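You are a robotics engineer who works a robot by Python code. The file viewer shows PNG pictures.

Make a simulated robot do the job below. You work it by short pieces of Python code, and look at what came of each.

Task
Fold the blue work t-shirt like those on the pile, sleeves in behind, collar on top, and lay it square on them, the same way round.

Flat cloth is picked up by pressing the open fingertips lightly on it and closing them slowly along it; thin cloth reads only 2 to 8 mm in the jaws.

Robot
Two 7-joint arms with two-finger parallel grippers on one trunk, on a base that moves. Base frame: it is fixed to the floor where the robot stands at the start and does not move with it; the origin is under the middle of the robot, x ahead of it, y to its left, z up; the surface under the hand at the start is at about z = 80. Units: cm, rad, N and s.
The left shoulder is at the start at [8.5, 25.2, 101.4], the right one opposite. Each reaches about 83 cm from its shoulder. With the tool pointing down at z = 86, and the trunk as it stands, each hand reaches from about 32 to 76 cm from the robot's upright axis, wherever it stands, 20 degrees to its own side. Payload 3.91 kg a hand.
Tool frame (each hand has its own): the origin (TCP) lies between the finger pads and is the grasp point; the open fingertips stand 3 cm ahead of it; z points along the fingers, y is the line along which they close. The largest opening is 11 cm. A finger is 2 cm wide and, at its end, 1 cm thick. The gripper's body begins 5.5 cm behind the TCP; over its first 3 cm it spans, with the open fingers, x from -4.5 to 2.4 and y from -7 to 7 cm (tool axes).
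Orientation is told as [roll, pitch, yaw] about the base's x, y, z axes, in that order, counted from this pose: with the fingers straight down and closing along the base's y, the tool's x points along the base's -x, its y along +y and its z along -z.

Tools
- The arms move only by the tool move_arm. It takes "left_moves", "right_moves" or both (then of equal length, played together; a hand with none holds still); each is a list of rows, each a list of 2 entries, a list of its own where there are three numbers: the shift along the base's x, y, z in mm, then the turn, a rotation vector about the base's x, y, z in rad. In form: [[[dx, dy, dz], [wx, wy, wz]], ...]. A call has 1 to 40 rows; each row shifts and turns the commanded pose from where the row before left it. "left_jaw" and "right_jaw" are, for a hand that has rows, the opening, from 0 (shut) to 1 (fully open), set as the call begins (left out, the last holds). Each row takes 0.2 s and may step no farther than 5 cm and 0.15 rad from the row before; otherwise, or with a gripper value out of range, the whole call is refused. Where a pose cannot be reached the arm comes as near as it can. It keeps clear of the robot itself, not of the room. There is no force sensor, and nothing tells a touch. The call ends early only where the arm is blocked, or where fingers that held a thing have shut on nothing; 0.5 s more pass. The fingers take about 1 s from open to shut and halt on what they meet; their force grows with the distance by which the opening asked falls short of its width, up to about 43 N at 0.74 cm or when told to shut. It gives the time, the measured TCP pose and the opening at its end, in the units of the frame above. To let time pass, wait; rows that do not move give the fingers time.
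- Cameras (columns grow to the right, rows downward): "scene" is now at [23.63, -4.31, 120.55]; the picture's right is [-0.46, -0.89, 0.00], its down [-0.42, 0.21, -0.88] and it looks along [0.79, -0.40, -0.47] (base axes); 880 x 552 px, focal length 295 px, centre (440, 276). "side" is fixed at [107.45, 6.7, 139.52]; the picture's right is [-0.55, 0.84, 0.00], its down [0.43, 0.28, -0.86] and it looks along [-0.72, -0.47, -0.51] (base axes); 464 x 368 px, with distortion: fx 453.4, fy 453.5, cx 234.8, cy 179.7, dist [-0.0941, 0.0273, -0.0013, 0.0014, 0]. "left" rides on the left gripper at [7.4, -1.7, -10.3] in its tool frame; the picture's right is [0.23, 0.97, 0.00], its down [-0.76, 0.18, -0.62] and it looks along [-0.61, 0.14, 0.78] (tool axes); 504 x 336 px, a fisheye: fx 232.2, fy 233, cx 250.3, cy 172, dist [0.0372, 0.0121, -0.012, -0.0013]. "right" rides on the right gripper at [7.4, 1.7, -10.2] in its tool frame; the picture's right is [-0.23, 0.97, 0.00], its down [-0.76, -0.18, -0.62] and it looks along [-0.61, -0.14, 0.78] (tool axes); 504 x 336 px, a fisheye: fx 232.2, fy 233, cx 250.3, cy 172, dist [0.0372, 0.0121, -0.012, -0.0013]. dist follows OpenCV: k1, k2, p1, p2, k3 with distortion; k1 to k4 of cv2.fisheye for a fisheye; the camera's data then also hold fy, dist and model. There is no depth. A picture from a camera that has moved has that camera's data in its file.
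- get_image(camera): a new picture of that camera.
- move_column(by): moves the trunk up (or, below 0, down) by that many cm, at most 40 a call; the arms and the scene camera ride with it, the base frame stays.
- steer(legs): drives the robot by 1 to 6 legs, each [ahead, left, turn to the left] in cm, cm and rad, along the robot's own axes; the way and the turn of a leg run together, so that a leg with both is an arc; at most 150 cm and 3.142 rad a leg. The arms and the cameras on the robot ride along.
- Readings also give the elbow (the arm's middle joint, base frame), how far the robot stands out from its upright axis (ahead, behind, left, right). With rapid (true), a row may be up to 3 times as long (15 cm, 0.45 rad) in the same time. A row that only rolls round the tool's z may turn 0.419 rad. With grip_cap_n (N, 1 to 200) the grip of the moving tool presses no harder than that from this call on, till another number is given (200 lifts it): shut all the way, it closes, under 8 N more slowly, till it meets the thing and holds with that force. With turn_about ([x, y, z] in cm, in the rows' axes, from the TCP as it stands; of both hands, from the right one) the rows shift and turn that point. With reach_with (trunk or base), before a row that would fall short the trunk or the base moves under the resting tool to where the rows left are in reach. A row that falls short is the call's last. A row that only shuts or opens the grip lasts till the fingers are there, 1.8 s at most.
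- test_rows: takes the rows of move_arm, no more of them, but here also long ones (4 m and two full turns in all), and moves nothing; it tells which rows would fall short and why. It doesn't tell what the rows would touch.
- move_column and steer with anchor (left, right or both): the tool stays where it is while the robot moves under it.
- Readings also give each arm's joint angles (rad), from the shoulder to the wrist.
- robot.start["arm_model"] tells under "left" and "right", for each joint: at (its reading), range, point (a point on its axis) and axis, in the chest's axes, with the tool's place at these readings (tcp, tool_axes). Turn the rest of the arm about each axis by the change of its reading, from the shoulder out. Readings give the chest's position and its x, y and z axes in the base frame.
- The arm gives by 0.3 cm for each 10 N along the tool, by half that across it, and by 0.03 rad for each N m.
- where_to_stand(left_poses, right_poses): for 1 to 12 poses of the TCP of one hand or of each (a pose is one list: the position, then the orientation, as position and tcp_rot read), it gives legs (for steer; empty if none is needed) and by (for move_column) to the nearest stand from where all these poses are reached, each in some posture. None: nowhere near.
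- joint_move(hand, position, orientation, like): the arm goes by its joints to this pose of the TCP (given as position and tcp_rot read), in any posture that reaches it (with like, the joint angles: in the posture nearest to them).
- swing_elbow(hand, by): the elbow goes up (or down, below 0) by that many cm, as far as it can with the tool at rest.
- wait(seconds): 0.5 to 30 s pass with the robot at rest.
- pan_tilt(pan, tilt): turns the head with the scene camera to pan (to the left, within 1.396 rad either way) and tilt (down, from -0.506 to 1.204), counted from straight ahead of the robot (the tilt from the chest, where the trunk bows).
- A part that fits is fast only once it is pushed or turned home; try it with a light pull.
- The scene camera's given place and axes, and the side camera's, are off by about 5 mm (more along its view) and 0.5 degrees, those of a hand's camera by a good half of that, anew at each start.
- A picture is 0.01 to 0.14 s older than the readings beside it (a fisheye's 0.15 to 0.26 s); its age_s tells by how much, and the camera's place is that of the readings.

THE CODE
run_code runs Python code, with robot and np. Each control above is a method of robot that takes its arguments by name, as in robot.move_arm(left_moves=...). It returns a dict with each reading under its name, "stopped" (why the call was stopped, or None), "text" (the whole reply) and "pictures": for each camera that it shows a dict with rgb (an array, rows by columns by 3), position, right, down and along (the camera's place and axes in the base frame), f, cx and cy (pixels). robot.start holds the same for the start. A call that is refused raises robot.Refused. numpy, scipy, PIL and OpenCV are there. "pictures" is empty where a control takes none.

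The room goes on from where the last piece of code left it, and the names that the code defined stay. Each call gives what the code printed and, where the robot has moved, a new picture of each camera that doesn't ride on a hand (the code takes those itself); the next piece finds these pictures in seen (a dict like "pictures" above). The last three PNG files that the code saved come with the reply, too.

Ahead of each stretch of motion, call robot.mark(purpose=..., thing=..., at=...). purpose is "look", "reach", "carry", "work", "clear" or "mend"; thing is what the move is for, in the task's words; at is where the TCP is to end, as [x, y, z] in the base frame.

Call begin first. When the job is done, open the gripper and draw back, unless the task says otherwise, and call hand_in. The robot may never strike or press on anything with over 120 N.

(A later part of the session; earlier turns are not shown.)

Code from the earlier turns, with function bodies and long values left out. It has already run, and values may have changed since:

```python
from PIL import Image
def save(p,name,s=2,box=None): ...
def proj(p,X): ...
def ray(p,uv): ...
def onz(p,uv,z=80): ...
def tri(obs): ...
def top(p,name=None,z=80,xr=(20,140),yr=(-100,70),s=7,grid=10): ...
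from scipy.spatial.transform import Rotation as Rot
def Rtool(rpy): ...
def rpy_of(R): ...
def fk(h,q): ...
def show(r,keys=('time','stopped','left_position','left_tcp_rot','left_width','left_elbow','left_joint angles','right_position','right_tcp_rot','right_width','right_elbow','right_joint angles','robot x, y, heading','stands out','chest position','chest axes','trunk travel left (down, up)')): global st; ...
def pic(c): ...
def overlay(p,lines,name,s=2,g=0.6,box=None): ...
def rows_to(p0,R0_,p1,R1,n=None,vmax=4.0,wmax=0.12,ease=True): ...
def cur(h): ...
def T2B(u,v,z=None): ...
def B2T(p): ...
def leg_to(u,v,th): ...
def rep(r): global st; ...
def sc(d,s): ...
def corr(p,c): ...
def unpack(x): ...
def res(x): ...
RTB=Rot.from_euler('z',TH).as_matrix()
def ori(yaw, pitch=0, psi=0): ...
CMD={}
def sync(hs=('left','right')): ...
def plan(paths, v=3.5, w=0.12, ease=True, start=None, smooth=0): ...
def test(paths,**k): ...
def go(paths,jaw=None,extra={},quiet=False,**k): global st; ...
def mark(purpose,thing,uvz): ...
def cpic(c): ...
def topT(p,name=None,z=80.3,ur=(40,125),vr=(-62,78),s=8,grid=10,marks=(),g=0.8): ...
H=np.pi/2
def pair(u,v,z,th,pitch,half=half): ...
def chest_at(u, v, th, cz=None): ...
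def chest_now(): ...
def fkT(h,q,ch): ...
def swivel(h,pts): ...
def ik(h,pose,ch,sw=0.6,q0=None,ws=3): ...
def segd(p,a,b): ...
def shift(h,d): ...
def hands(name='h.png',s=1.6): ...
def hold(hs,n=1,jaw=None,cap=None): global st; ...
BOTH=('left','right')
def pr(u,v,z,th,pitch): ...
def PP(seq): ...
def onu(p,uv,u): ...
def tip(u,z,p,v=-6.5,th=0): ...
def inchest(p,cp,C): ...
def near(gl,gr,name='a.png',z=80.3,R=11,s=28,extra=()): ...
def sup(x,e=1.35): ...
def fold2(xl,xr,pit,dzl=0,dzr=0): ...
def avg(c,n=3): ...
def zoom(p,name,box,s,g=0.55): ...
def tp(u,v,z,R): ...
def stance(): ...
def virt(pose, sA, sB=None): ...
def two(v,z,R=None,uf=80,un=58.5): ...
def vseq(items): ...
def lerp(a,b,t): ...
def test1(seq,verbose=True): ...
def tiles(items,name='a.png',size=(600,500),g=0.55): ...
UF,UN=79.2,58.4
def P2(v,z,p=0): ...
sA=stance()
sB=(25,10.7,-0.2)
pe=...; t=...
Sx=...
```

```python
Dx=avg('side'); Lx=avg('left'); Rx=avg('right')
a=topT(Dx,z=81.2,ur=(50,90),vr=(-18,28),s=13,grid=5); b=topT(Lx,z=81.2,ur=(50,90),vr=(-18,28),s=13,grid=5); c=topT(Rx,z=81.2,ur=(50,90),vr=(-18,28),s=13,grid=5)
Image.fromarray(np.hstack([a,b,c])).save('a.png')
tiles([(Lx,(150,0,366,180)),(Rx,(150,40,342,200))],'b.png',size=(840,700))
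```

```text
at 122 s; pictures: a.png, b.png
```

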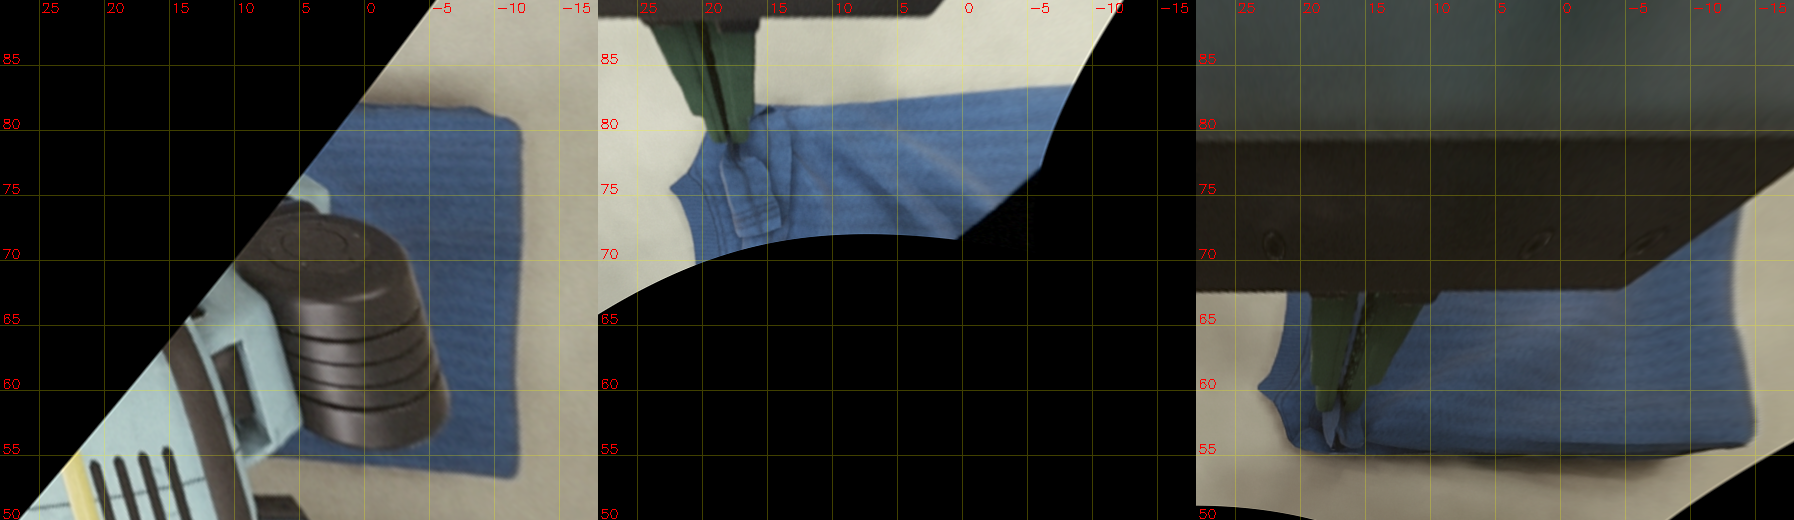

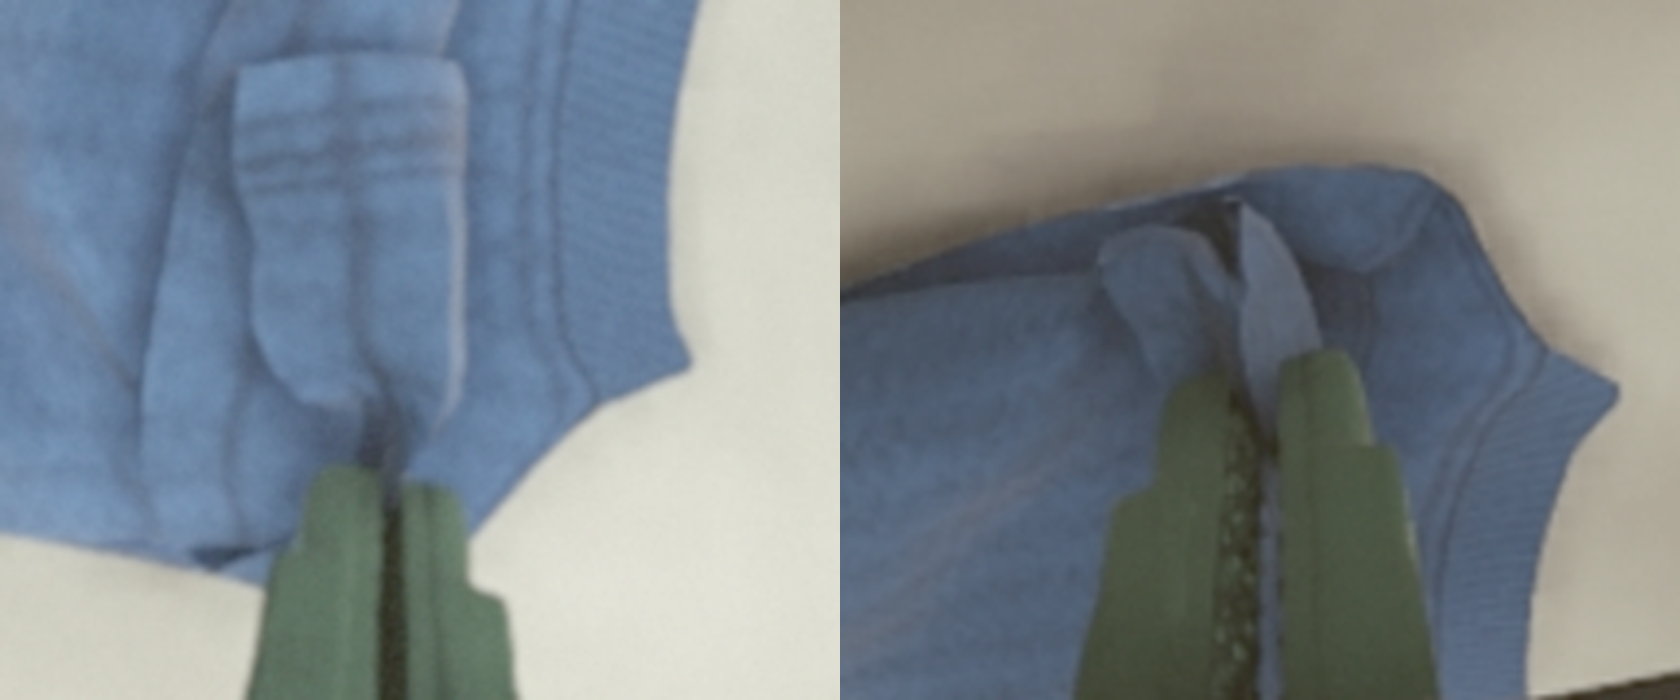

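```python
mark("clear","blue work t-shirt's hem",[UF,12,89])
hold(BOTH,1,jaw=0.2)
go(PP([P2(17.6,85.5),P2(11,86.5)]),v=2.0,smooth=1)
Dx=avg('side'); Lx=avg('left'); Rx=avg('right')
tiles([(Lx,(110,0,398,240)),(Rx,(130,20,418,260))],'b.png',size=(840,700))
```

```text
t 122.1 None [(2.21, array([-0.03,  0.18, -0.04])), (2.16, array([-0.06,  0.11,  0.03]))]
t 123.9 stopped None | robot uv [25.6  9.6] th -0.246 chest z 112.05 out [57.0, 30.0, 48.0, 31.0]
left uvz [79.21 11.05 89.46] rpyT [-0.002  0.003  0.002] w 2.21 elbow [ 70.3  40.6 107.5] q [ 1.95  0.58 -1.48  1.72 -1.67  1.61 -1.77]
right uvz [58.36 11.05 89.58] rpyT [-0.004 -0.004  0.   ] w 2.16 elbow [ 59.2 -19.5 112.5] q [ 2.13 -0.07 -1.69  1.88  1.58 -1.44  1.7 ]
["left joints allow a turn about the tool's z of: [1.222, -4.887]", "right joints allow a turn about the tool's z of: [1.222, -4.538]"]
   left meas-cmd [ 0.01  0.05 -0.04] w 2.21
   right meas-cmd [-0.04  0.05  0.08] w 2.16
at 124 s; pictures: scene, side, b.png
```

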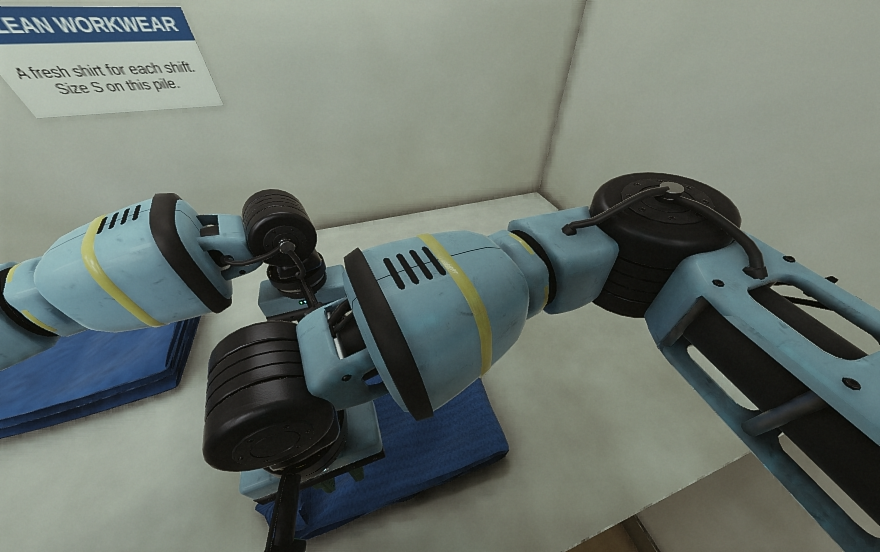

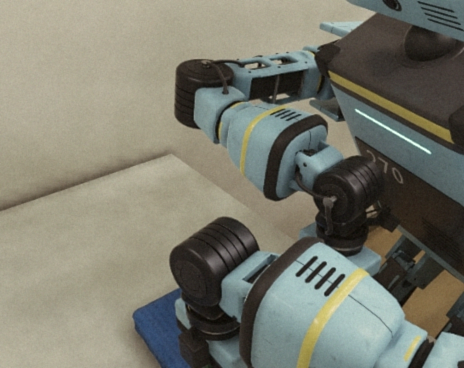

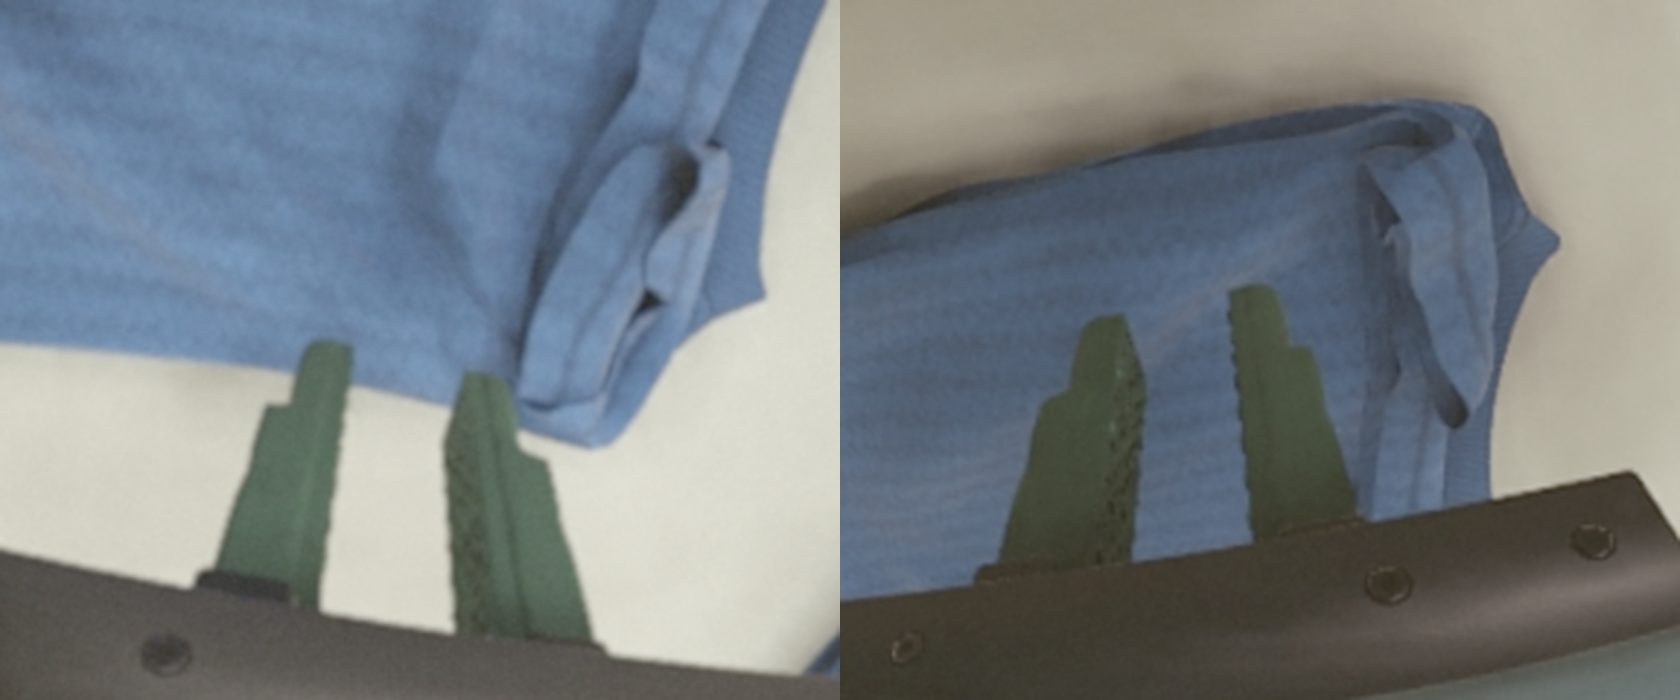

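```python
def PS(v,zl,zr,p=0,uf=78.2,un=59.2):
    R=ori(0,p,-H); return ((np.array([uf,v,zl])-3*R[:,2],R),(np.array([un,v,zr])-3*R[:,2],R))
seq=[PS(10.3,81.55,81.3),PS(16,81.5,81.25,-0.1),PS(22.5,81.5,81.25,-0.25),PS(22.5,86,86,-0.25),PS(12,92,92,-0.1)]
t=test1(seq)
if 'every' in t:
    mark("work","blue work t-shirt's hem",[78.2,22,84.5])
    go(PP(seq[:1]),jaw={'left':0.12,'right':0.12},v=1.8,quiet=True)
    go(PP(seq[1:4]),v=1.4)
    Lx=avg('left'); Rx=avg('right')
    tiles([(Lx,(90,0,378,240)),(Rx,(90,20,378,260))],'b.png',size=(840,700))
```

```text
every row is in reach
   left meas-cmd [-0.01  0.17  0.04] w 1.32
   right meas-cmd [-0.05  0.13  0.02] w 1.26
t 128.5 stopped None | robot uv [25.6  9.6] th -0.246 chest z 112.11 out [55.0, 30.0, 53.0, 32.0]
left uvz [78.16 21.86 88.9 ] rpyT [0.251 0.002 0.   ] w 1.32 elbow [ 68.4  46.3 108.4] q [ 1.97  0.77 -1.55  1.86 -1.72  1.79 -1.8 ]
right uvz [59.17 21.87 88.94] rpyT [ 0.248 -0.002  0.002] w 1.26 elbow [ 59.2 -13.6 108.8] q [ 2.01 -0.24 -1.63  1.67  1.48 -1.28  1.67]
["left joints allow a turn about the tool's z of: [1.222, -4.712]", "right joints allow a turn about the tool's z of: [1.396, -4.538]"]
   left meas-cmd [-0.04  0.1  -0.01] w 1.32
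   right meas-cmd [-0.03  0.11  0.03] w 1.26
at 129 s; pictures: scene, side, b.png
```

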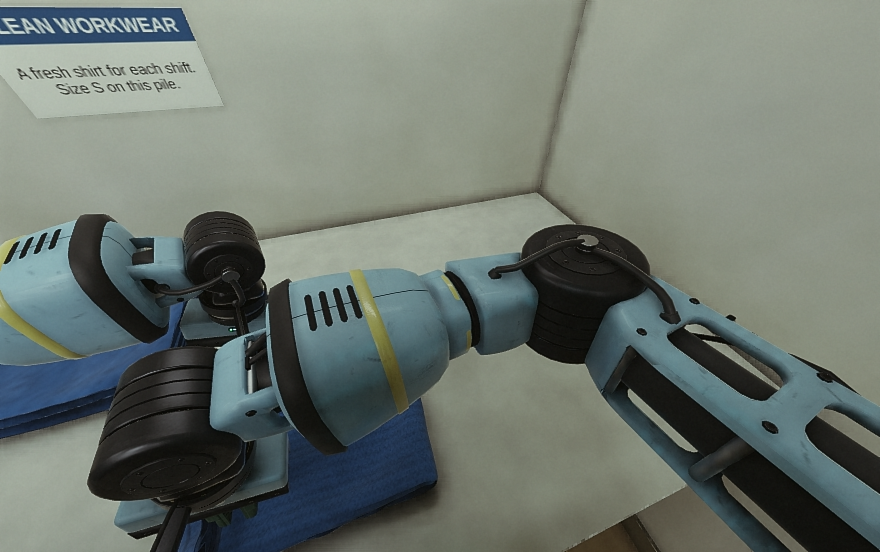

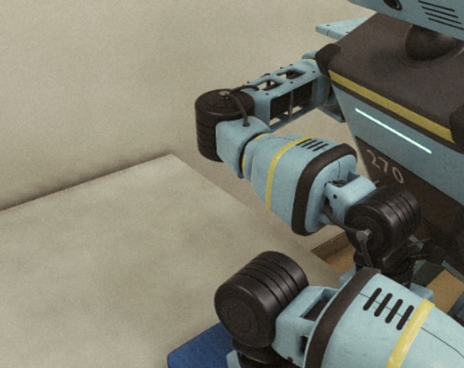

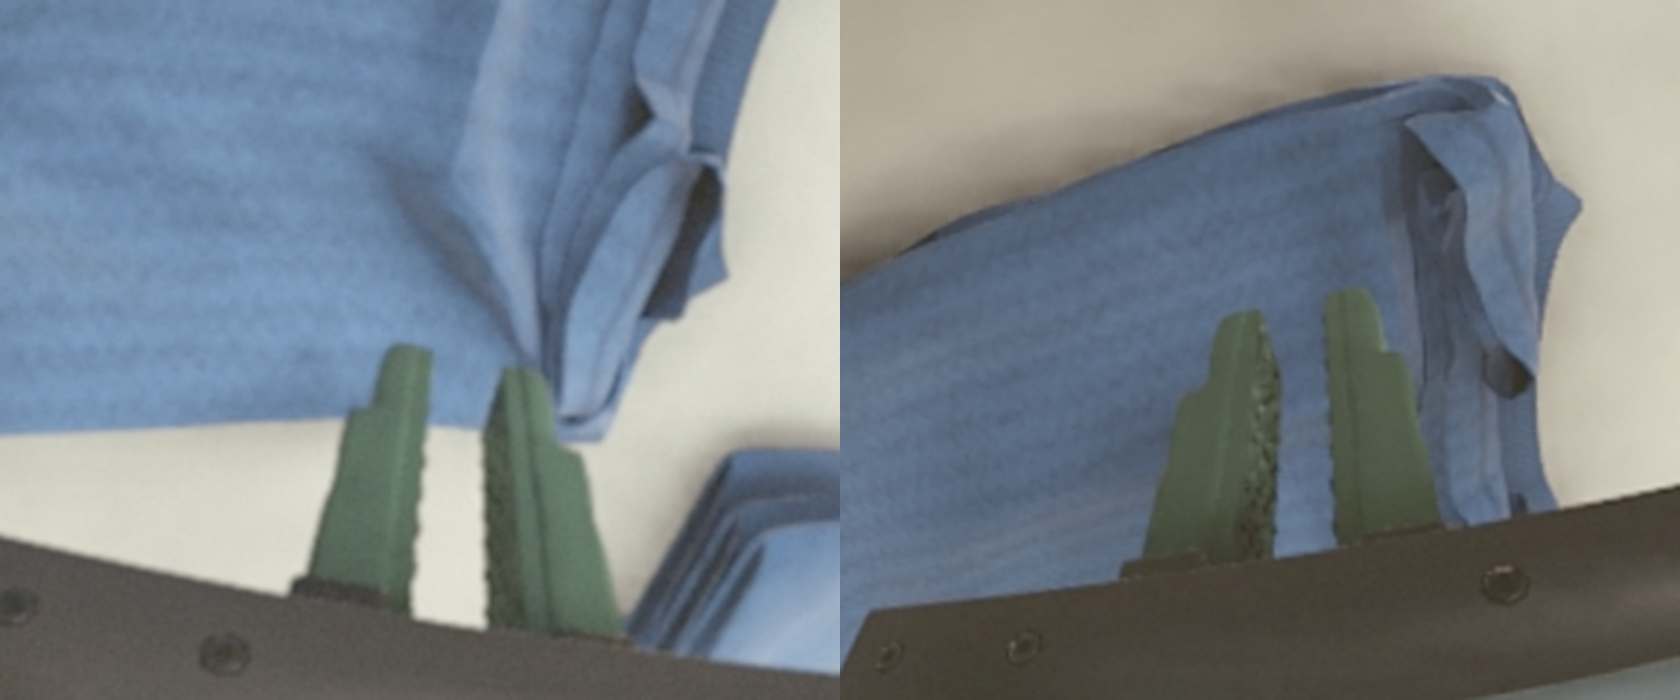

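```python
kw=dict(z=82,ur=(50,88),vr=(-4,38),s=14,grid=2)
Sx=avg('scene')
a=topT(Lx,**kw); b=topT(Rx,**kw); c=topT(Sx,**kw)
Image.fromarray(np.hstack([a,b,c])).save('a.png')
```

```text
at 129 s; pictures: a.png
```

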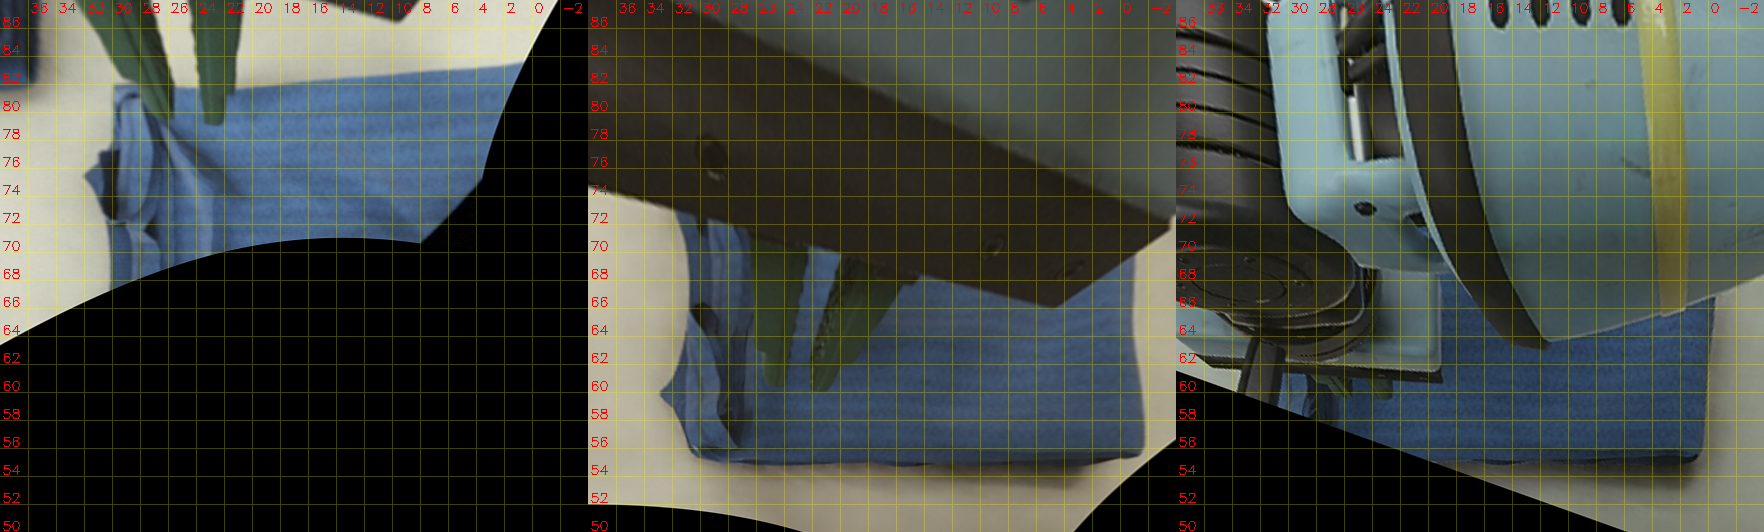

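```python
sC=(25,15.5,0.0)
PT_=-0.06
seq=[PS(22.5,85,85,PT_,79,58.6),PS(22.5,81,81,PT_,79,58.6),PS(27.5,81.3,81.3,PT_,79,58.6),PS(27,86,86,PT_,79,58.6),PS(4,88,88,0,79.5,58.6),PS(1,81,81,0,79.5,58.6)]
t=test1(vseq([(s,sC) for s in seq]))
if 'every' in t:
    mark("mend","blue work t-shirt's turned-back hem",[79,22.5,88])
    rep(robot.steer(legs=[leg_to(*sC)],anchor='both')); sync()
    test1(seq)
```

```text
left hand would fall short: row 6 (row 6: the arm would meet the robot's body; short by 3.3 cm and 0.0 rad
at 129 s; pictures: scene, side
```

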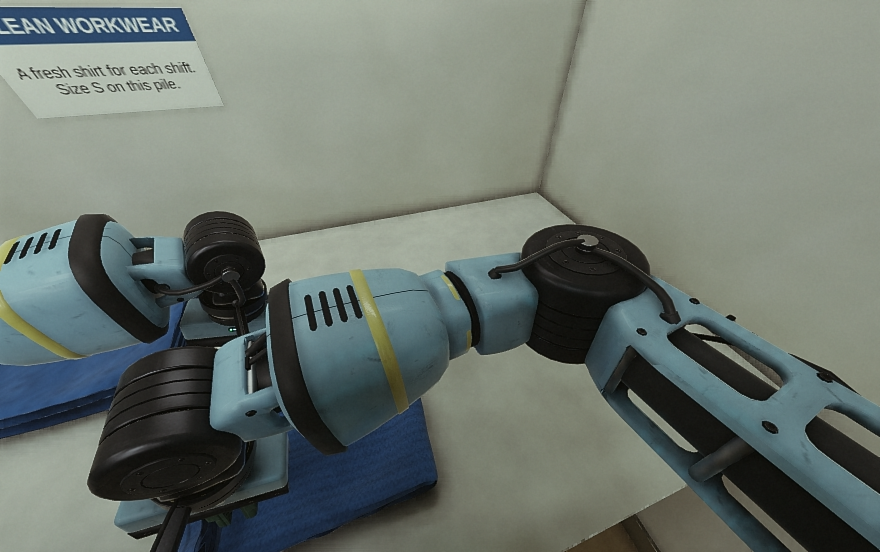

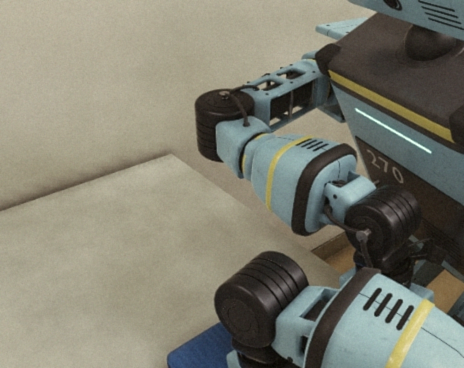

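```python
ok=None
for sC in [(25.5,15.5,-0.1),(26,14,-0.05),(26,13,0.0),(25,16,-0.12),(26,15,-0.08)]:
    print(sC); t=test1(vseq([(s,sC) for s in seq]))
    if 'every' in t and ok is None: ok=sC
print(ok)
if ok:
    mark("mend","blue work t-shirt's turned-back hem",[79,22.5,88])
    rep(robot.steer(legs=[leg_to(*ok)],anchor='both')); sync()
    test1(seq)
```

```text
(25.5, 15.5, -0.1)
    every row is in reach
(26, 14, -0.05)
    every row is in reach
(26, 13, 0.0)
    every row is in reach
(25, 16, -0.12)
    every row is in reach
(26, 15, -0.08)
    every row is in reach
(25.5, 15.5, -0.1)
t 132.1 stopped stopped in leg 1: the robot was blocked (the scanner: something stands in the base's way); the commanded pose is now the measured one | robot uv [25.4 13.7] th -0.145 chest z 111.95 out [57.0, 30.0, 44.0, 31.0]
left uvz [78.14 21.75 88.9 ] rpyT [ 0.247  0.003 -0.003] w 1.32 elbow [ 68.   46.2 108.4] q [ 1.99  0.48 -1.56  1.67 -1.7   1.78 -1.82]
right uvz [59.12 21.76 88.95] rpyT [ 0.25  -0.002 -0.002] w 1.26 elbow [ 62.  -13.6 109.1] q [ 2.03  0.   -1.64  1.9   1.45 -1.27  1.77]
["stopped in leg 1: the robot was blocked (the scanner: something stands in the base's way); the commanded pose is now the measured one"]
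    every row is in reach
at 132 s; pictures: scene, side
```

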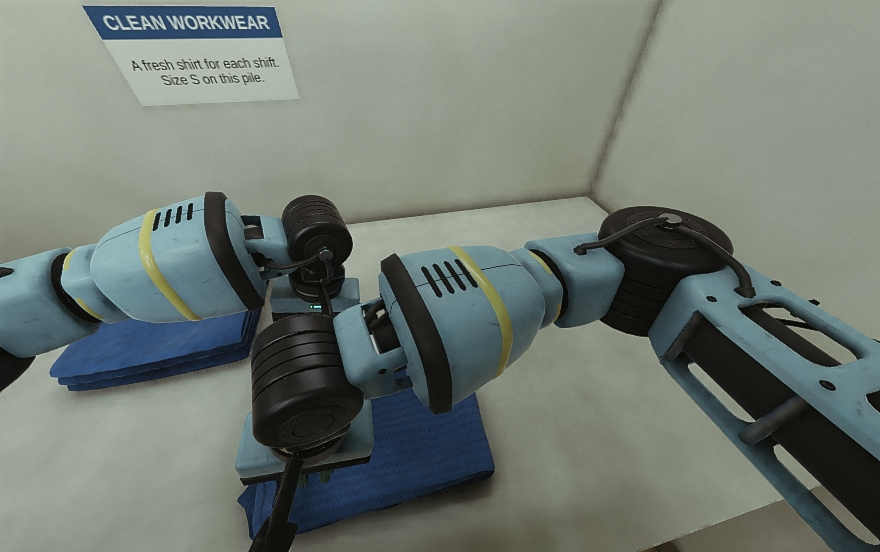

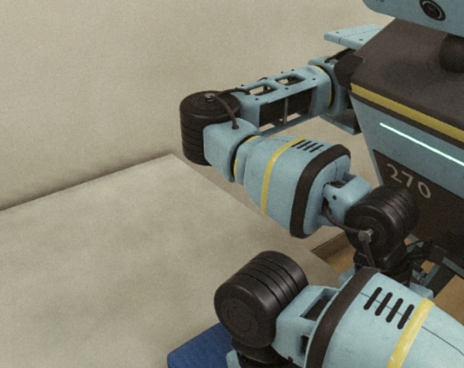

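```python
mark("mend","blue work t-shirt's turned-back hem",[79,22.5,84])
go(PP([PS(22.3,84,84,PT_,79,58.6),PS(22.3,81.15,80.9,PT_,79,58.6)]),v=1.5,smooth=0)
hands()
```

```text
t 133.8 stopped None | robot uv [25.4 13.7] th -0.145 chest z 111.96 out [57.0, 30.0, 48.0, 31.0]
left uvz [78.96 22.12 84.24] rpyT [ 0.058 -0.002 -0.005] w 1.32 elbow [ 66.7  49.3 105.3] q [ 1.88  0.57 -1.53  1.69 -1.76  1.57 -1.89]
right uvz [58.59 22.15 83.99] rpyT [ 0.061 -0.002 -0.001] w 1.29 elbow [ 61.8  -9.3 107.9] q [ 2.   -0.13 -1.75  1.77  1.45 -1.36  1.78]
["left joints allow a turn about the tool's z of: [1.047, -5.061]", "right joints allow a turn about the tool's z of: [1.222, -4.712]"]
   left meas-cmd [-0.04  0.    0.1 ] w 1.32
   right meas-cmd [-0.01  0.03  0.1 ] w 1.29
at 134 s; pictures: scene, side, h.png
```

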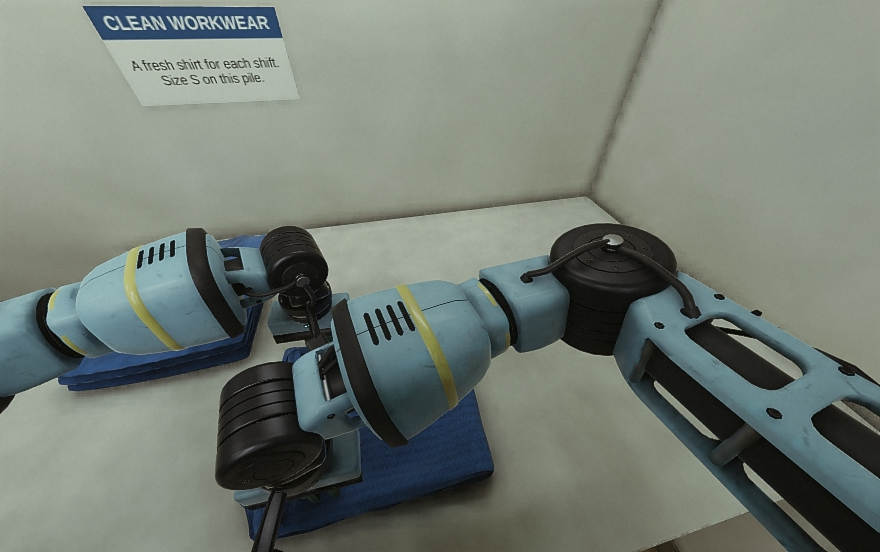

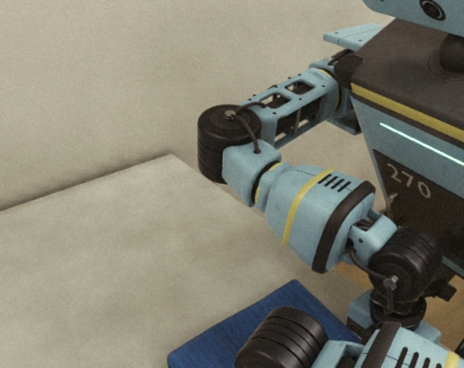

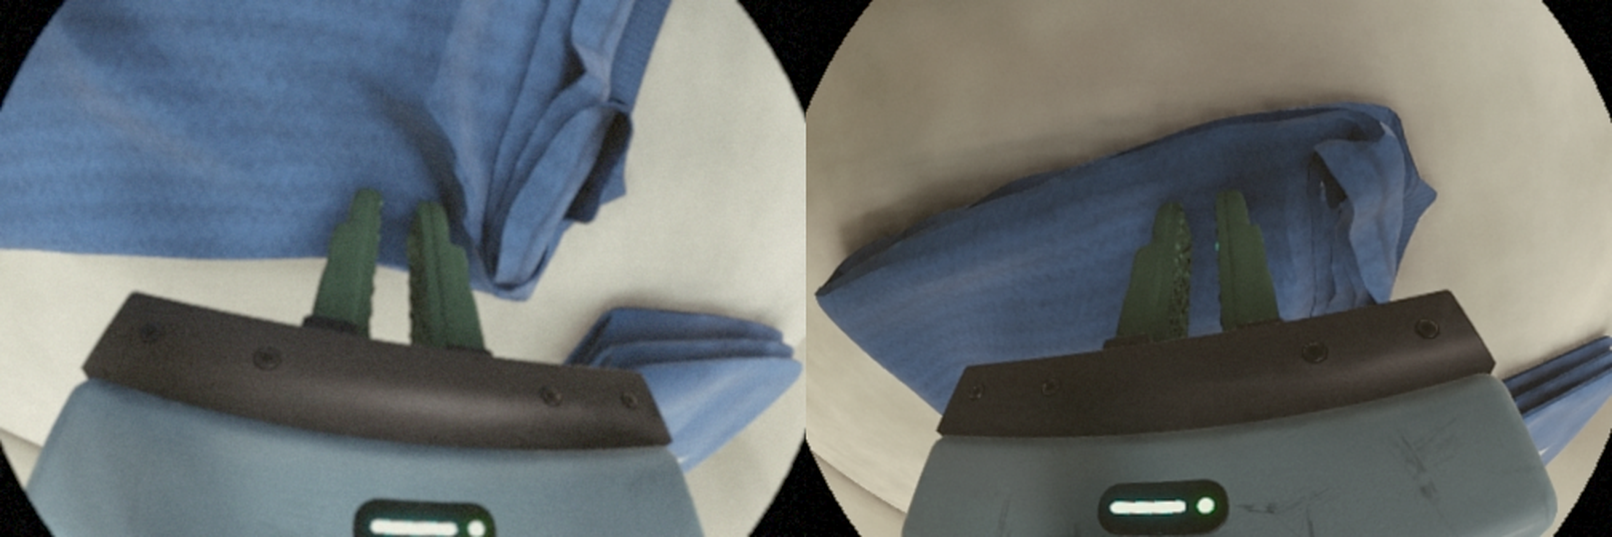

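```python
def rawrows(ds):
    return [[(RTB@np.array(d,float)*10).tolist(),[0,0,0]] for d in ds]
ds=[[0,1.7,-0.05],[0,1.15,0.05],[0,1.1,0.06],[0,0.9,0.05],[0,0,0]]
r=robot.move_arm(left_moves=rawrows(ds),right_moves=rawrows(ds),left_jaw=1.0,right_jaw=1.0); rep(r)
for h in BOTH: CMD[h]=shift(h,np.sum(ds,0)); print((B2T(r[h+'_position'])-CMD[h][0]).round(2))
hands()
```

```text
t 135.2 stopped None | robot uv [25.4 13.7] th -0.145 chest z 111.94 out [57.0, 30.0, 51.0, 32.0]
left uvz [79.   26.88 84.36] rpyT [ 0.051  0.002 -0.003] w 11.0 elbow [ 64.9  53.3 105.6] q [ 1.87  0.7  -1.52  1.75 -1.76  1.56 -1.96]
right uvz [58.62 26.83 84.11] rpyT [ 0.049  0.    -0.002] w 11.0 elbow [ 61.   -4.5 107.8] q [ 1.99 -0.28 -1.74  1.6   1.48 -1.38  1.75]
["left joints allow a turn about the tool's z of: [1.047, -5.061]", "right joints allow a turn about the tool's z of: [1.222, -0.873]"]
[ 0.   -0.09  0.11]
[ 0.02 -0.14  0.11]
at 135 s; pictures: scene, side, h.png
```

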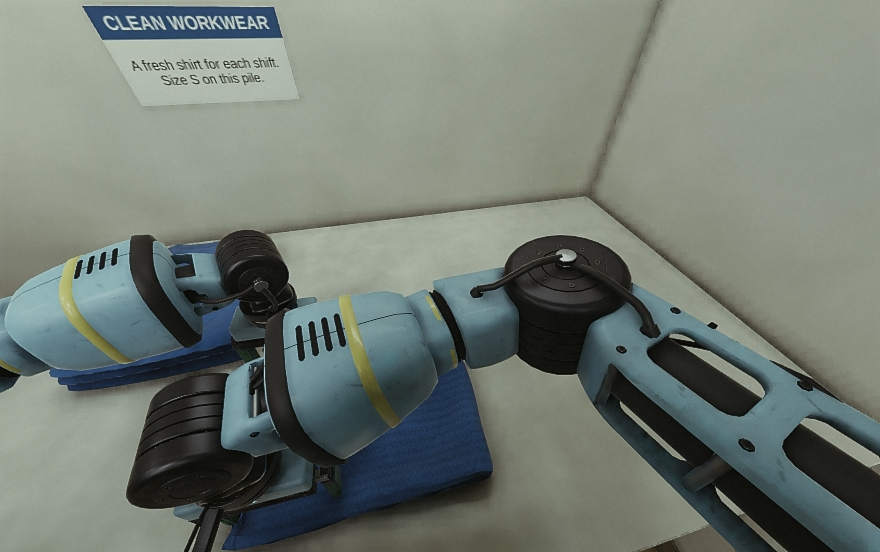

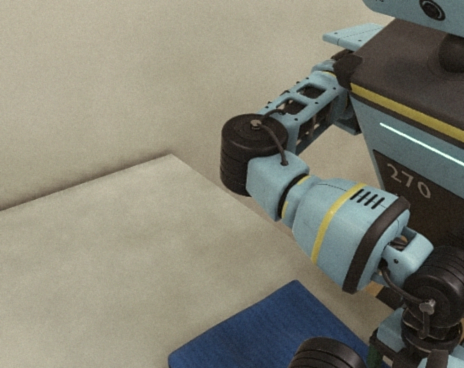

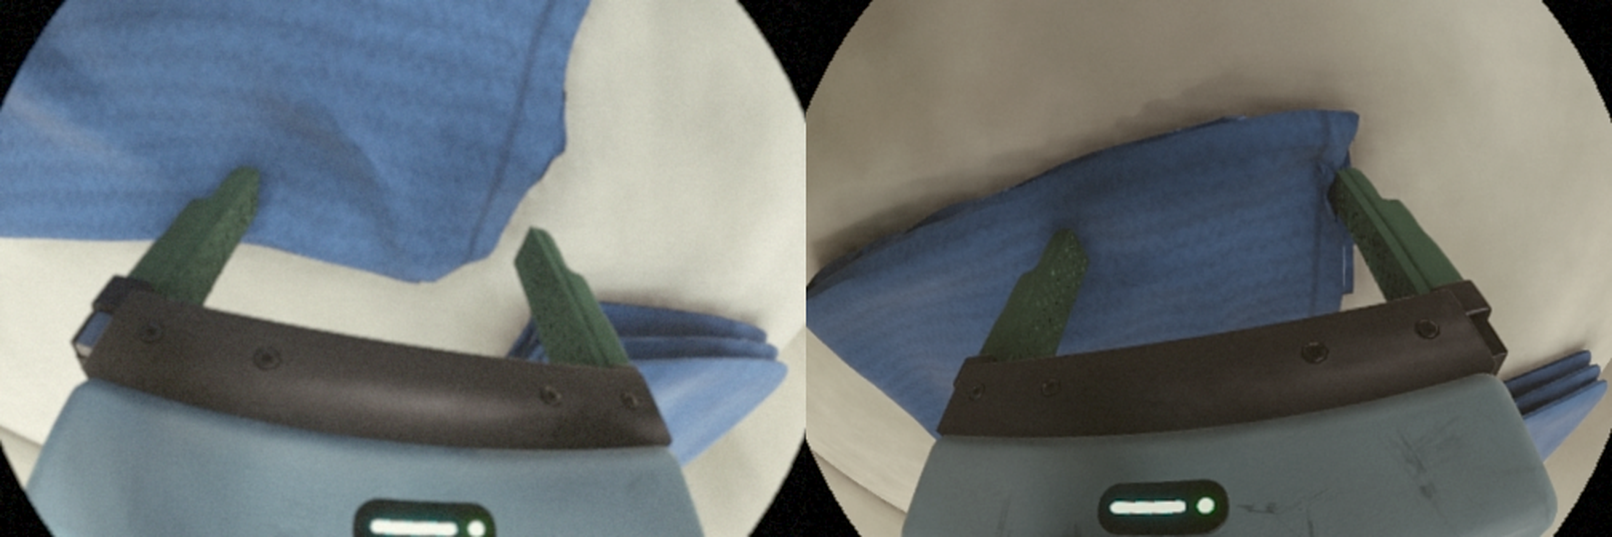

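```python
mark("reach","folded blue work t-shirt",[79.5,3,90])
go(PP([PS(27,86,86,PT_,79,58.6)]),v=2.5,quiet=True,ease=False)
go(PP([PS(15,91,91,0,79.3,58.6),PS(4,89,89,0,79.5,58.6)]),jaw={'left':0.5,'right':0.5},v=3.5,smooth=1)
Dx=avg('side'); Lx=avg('left'); Rx=avg('right'); Sx=avg('scene')
kw=dict(z=81.3,ur=(50,88),vr=(-6,38),s=14,grid=2)
a=topT(Lx,**kw); b=topT(Rx,**kw); c=topT(Sx,**kw); d=topT(Dx,**kw)
Image.fromarray(np.vstack([np.hstack([a,b]),np.hstack([c,d])])).save('a.png'); hands()
```

```text
left meas-cmd [0.   0.05 0.03] w 11.0
   right meas-cmd [-0.    0.02  0.02] w 11.0
t 138.3 stopped None | robot uv [25.4 13.7] th -0.145 chest z 111.99 out [60.0, 30.0, 32.0, 42.0]
left uvz [79.5   3.95 92.02] rpyT [ 0.002  0.002 -0.002] w 5.54 elbow [ 68.6  32.7 108.9] q [ 2.    0.07 -1.46  1.25 -1.67  1.65 -1.84]
right uvz [58.62  3.99 92.05] rpyT [ 0.001 -0.002 -0.003] w 5.52 elbow [ 58.6 -26.9 112.3] q [ 2.12  0.41 -1.61  2.22  1.59 -1.52  1.67]
["left joints allow a turn about the tool's z of: [1.047, -4.887]", "right joints allow a turn about the tool's z of: [1.222, -4.538]"]
   left meas-cmd [-0.   -0.05  0.02] w 5.54
   right meas-cmd [ 0.02 -0.01  0.05] w 5.52
at 138 s; pictures: scene, side, a.png, h.png
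```

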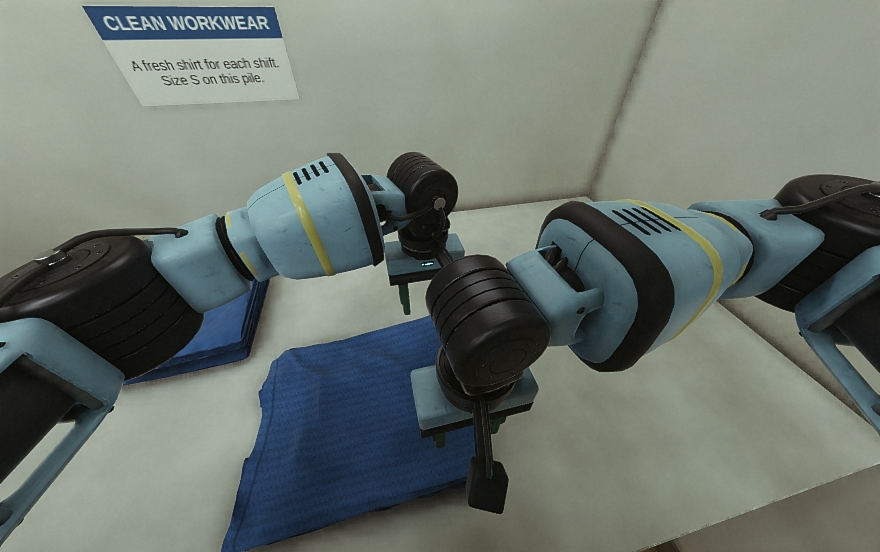

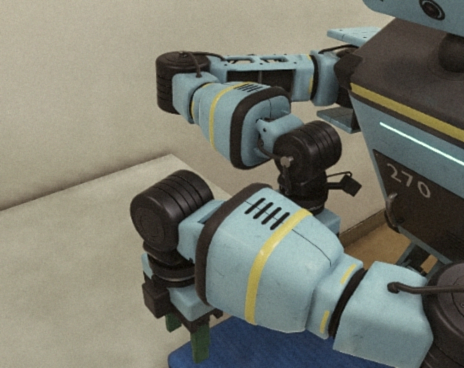

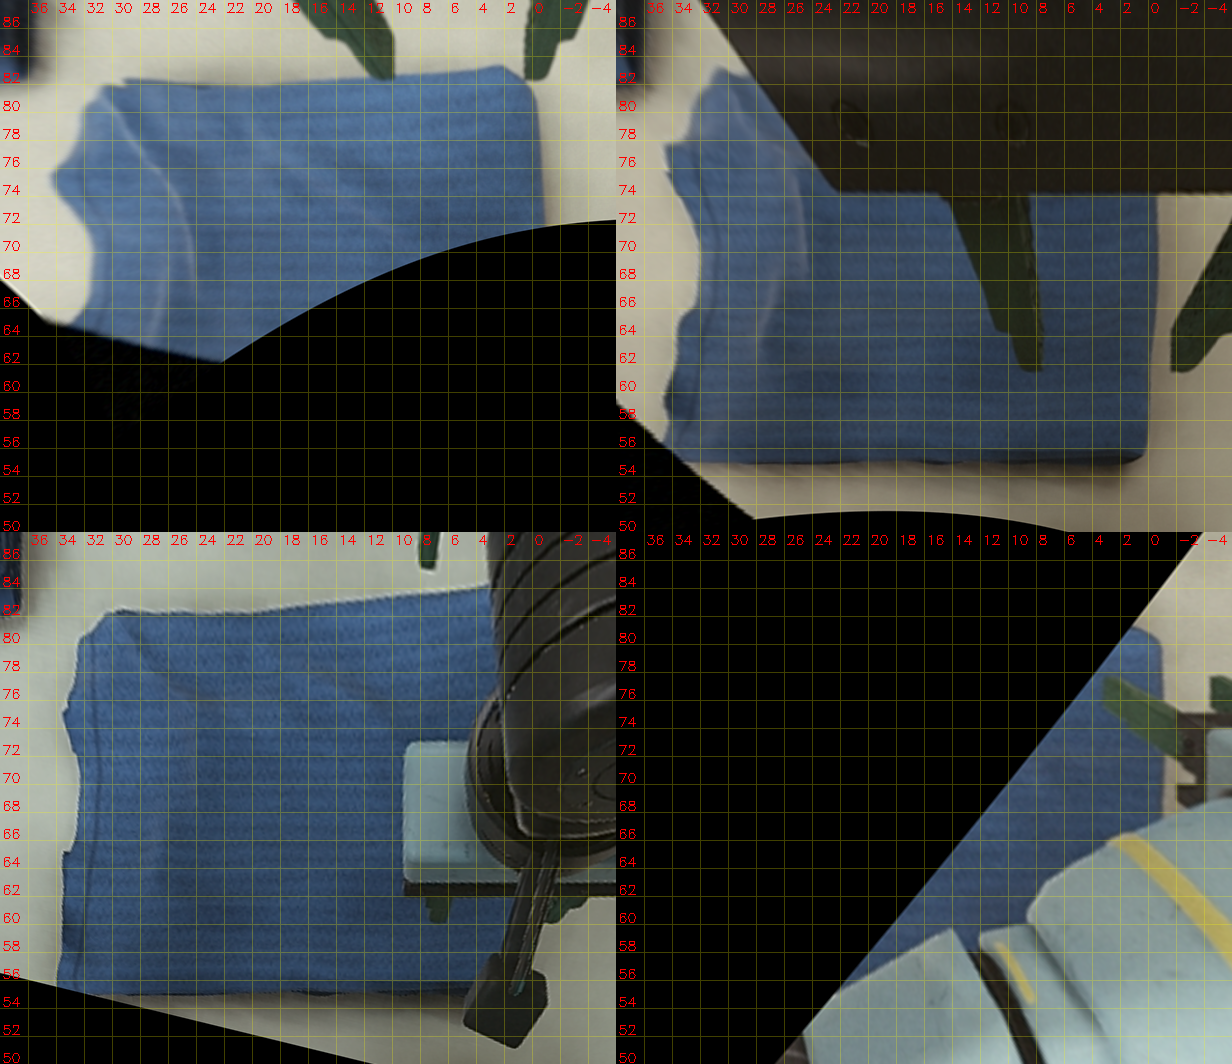

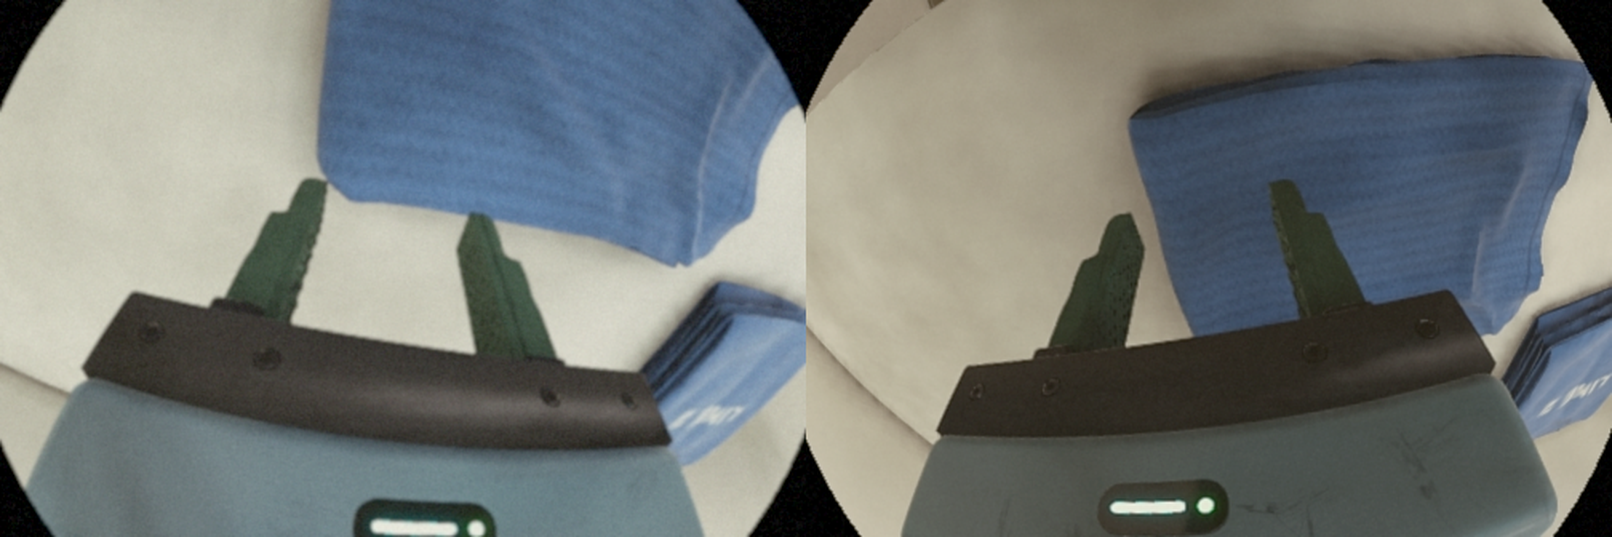

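```python
HW=10.25
def carry(u,v,z,psi,p,yawR=0):
    # psi: direction in which the chest side faces (fingers lean that way by p); u,v,z: middle of the fingertips
    l=np.array([-np.sin(psi),np.cos(psi),0]); R=ori(psi+H,p,psi); c=np.array([u,v,z],float)
    Rr=Rot.from_euler('z',yawR).as_matrix()@R
    return ((c+HW*l-3*R[:,2],R),(c-HW*l-3*Rr[:,2],Rr))
s0=stance()
print(carry(68.8,1,81,-H,0)[0][0],rpy_of(carry(68.8,1,81,-H,0)[0][1]))
PSI=0.03
for sF in [(35.8,21,0.3),(35.8,19,0.3),(36.3,19,0.25),(35.3,19,0.35)]:
  for utop in (116,118,119):
    items=[(carry(68.8,1,81,-H,0),s0),(carry(68.8,8,97,-H,0.1),s0),(carry(71,12,113,-H+0.1,0.3),s0),(carry(79,14,119,-1.0,0.6),s0),(carry(90,49,121,PSI,0.9),sF),
           (carry(108,51,122,PSI,1.3),sF),(carry(utop,51.4,120,PSI,1.55),sF),(carry(utop-3,51.3,115,PSI,1.45),sF),(carry(102,51,103,PSI,1.15),sF),(carry(92,50.6,93,PSI,0.95),sF),(carry(85.8,50.4,87.8,PSI,0.85),sF),(carry(80,50.4,90,PSI,0.7),sF)]
    print(sF,utop); test1(vseq(items))
```

```text
[79.05  1.   84.  ] [0. 0. 0.]
(35.8, 21, 0.3) 116
    every row is in reach
(35.8, 21, 0.3) 118
    every row is in reach
(35.8, 21, 0.3) 119
    every row is in reach
(35.8, 19, 0.3) 116
    every row is in reach
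(35.8, 19, 0.3) 118
    right hand would fall short: row 7 (row 7: the arm would meet the robot's body; short by 3.0 cm and 0.07 rad
(35.8, 19, 0.3) 119
    left hand would fall short: row 7 (row 7: the arm is stretched; short by 0.6 cm and 0.017 rad | right hand would fall short: row 7 (row 7: the arm would meet the robot's body; short by 4.2 cm and 0.105 rad
(36.3, 19, 0.25) 116
    right hand would fall short: row 7 (row 7: the arm would meet the robot's body; short by 7.3 cm and 0.209 rad
(36.3, 19, 0.25) 118
    right hand would fall short: row 7, 8 (row 7: the arm would meet the robot's body; short by 9.7 cm and 0.244 rad
(36.3, 19, 0.25) 119
    right hand would fall short: row 7, 8 (row 7: the arm would meet the robot's body; short by 10.8 cm and 0.244 rad
(35.3, 19, 0.35) 116
    every row is in reach
(35.3, 19, 0.35) 118
    left hand would fall short: row 7 (row 7: the arm is stretched; short by 1.6 cm and 0.035 rad
(35.3, 19, 0.35) 119
    left hand would fall short: row 7, 8 (row 7: the arm is stretched; short by 2.5 cm and 0.052 rad
at 138 s; pictures: scene, side
```

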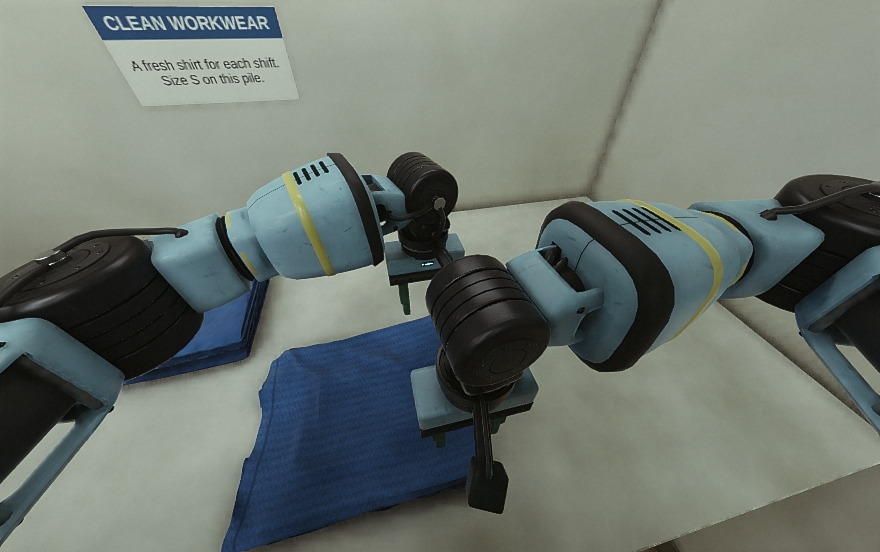

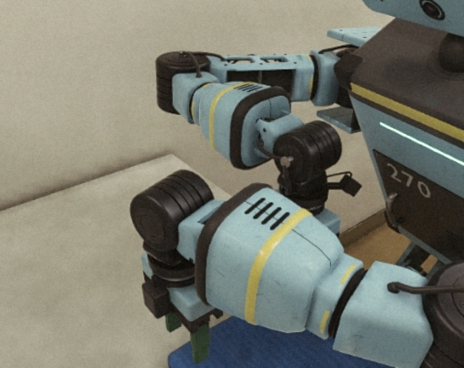

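```python
Rg=ori(0,-0.12,-H)
def G(vl,vr,zl,zr,R=Rg): return (tp(79.0,vl,zl,R),tp(58.5,vr,zr,R))
seq=[G(1.6,1.95,84.5,84.5),G(1.6,1.95,80.95,80.7)]
t=test1(seq+[G(0.2,0.6,81.2,81)])
if 'every' in t:
    mark("reach","folded blue work t-shirt",[79,1.6,84])
    go(PP(seq[:1]),jaw={'left':0.47,'right':0.47},v=2.5,quiet=True)
    go(PP(seq[1:]),v=1.0,ease=False)
    hands()
```

```text
every row is in reach
   left meas-cmd [-0.06 -0.04  0.07] w 5.15
   right meas-cmd [ 0.02 -0.05  0.04] w 5.12
t 140.9 stopped None | robot uv [25.4 13.7] th -0.145 chest z 112.16 out [60.0, 30.0, 31.0, 47.0]
left uvz [78.94  1.24 84.04] rpyT [ 0.12  -0.002 -0.001] w 5.15 elbow [ 66.8  27.3 105.8] q [ 1.91 -0.1  -1.58  1.02 -1.75  1.61 -1.88]
right uvz [58.51  1.55 83.7 ] rpyT [ 0.12   0.    -0.001] w 5.12 elbow [ 55.6 -31.2 106.5] q [ 1.93  0.56 -1.73  2.25  1.33 -1.34  1.57]
["left joints allow a turn about the tool's z of: [1.047, -4.887]", "right joints allow a turn about the tool's z of: [1.396, -4.538]"]
   left meas-cmd [-0.06 -0.    0.11] w 5.15
   right meas-cmd [ 0.01 -0.04  0.02] w 5.12
at 141 s; pictures: scene, side, h.png
```

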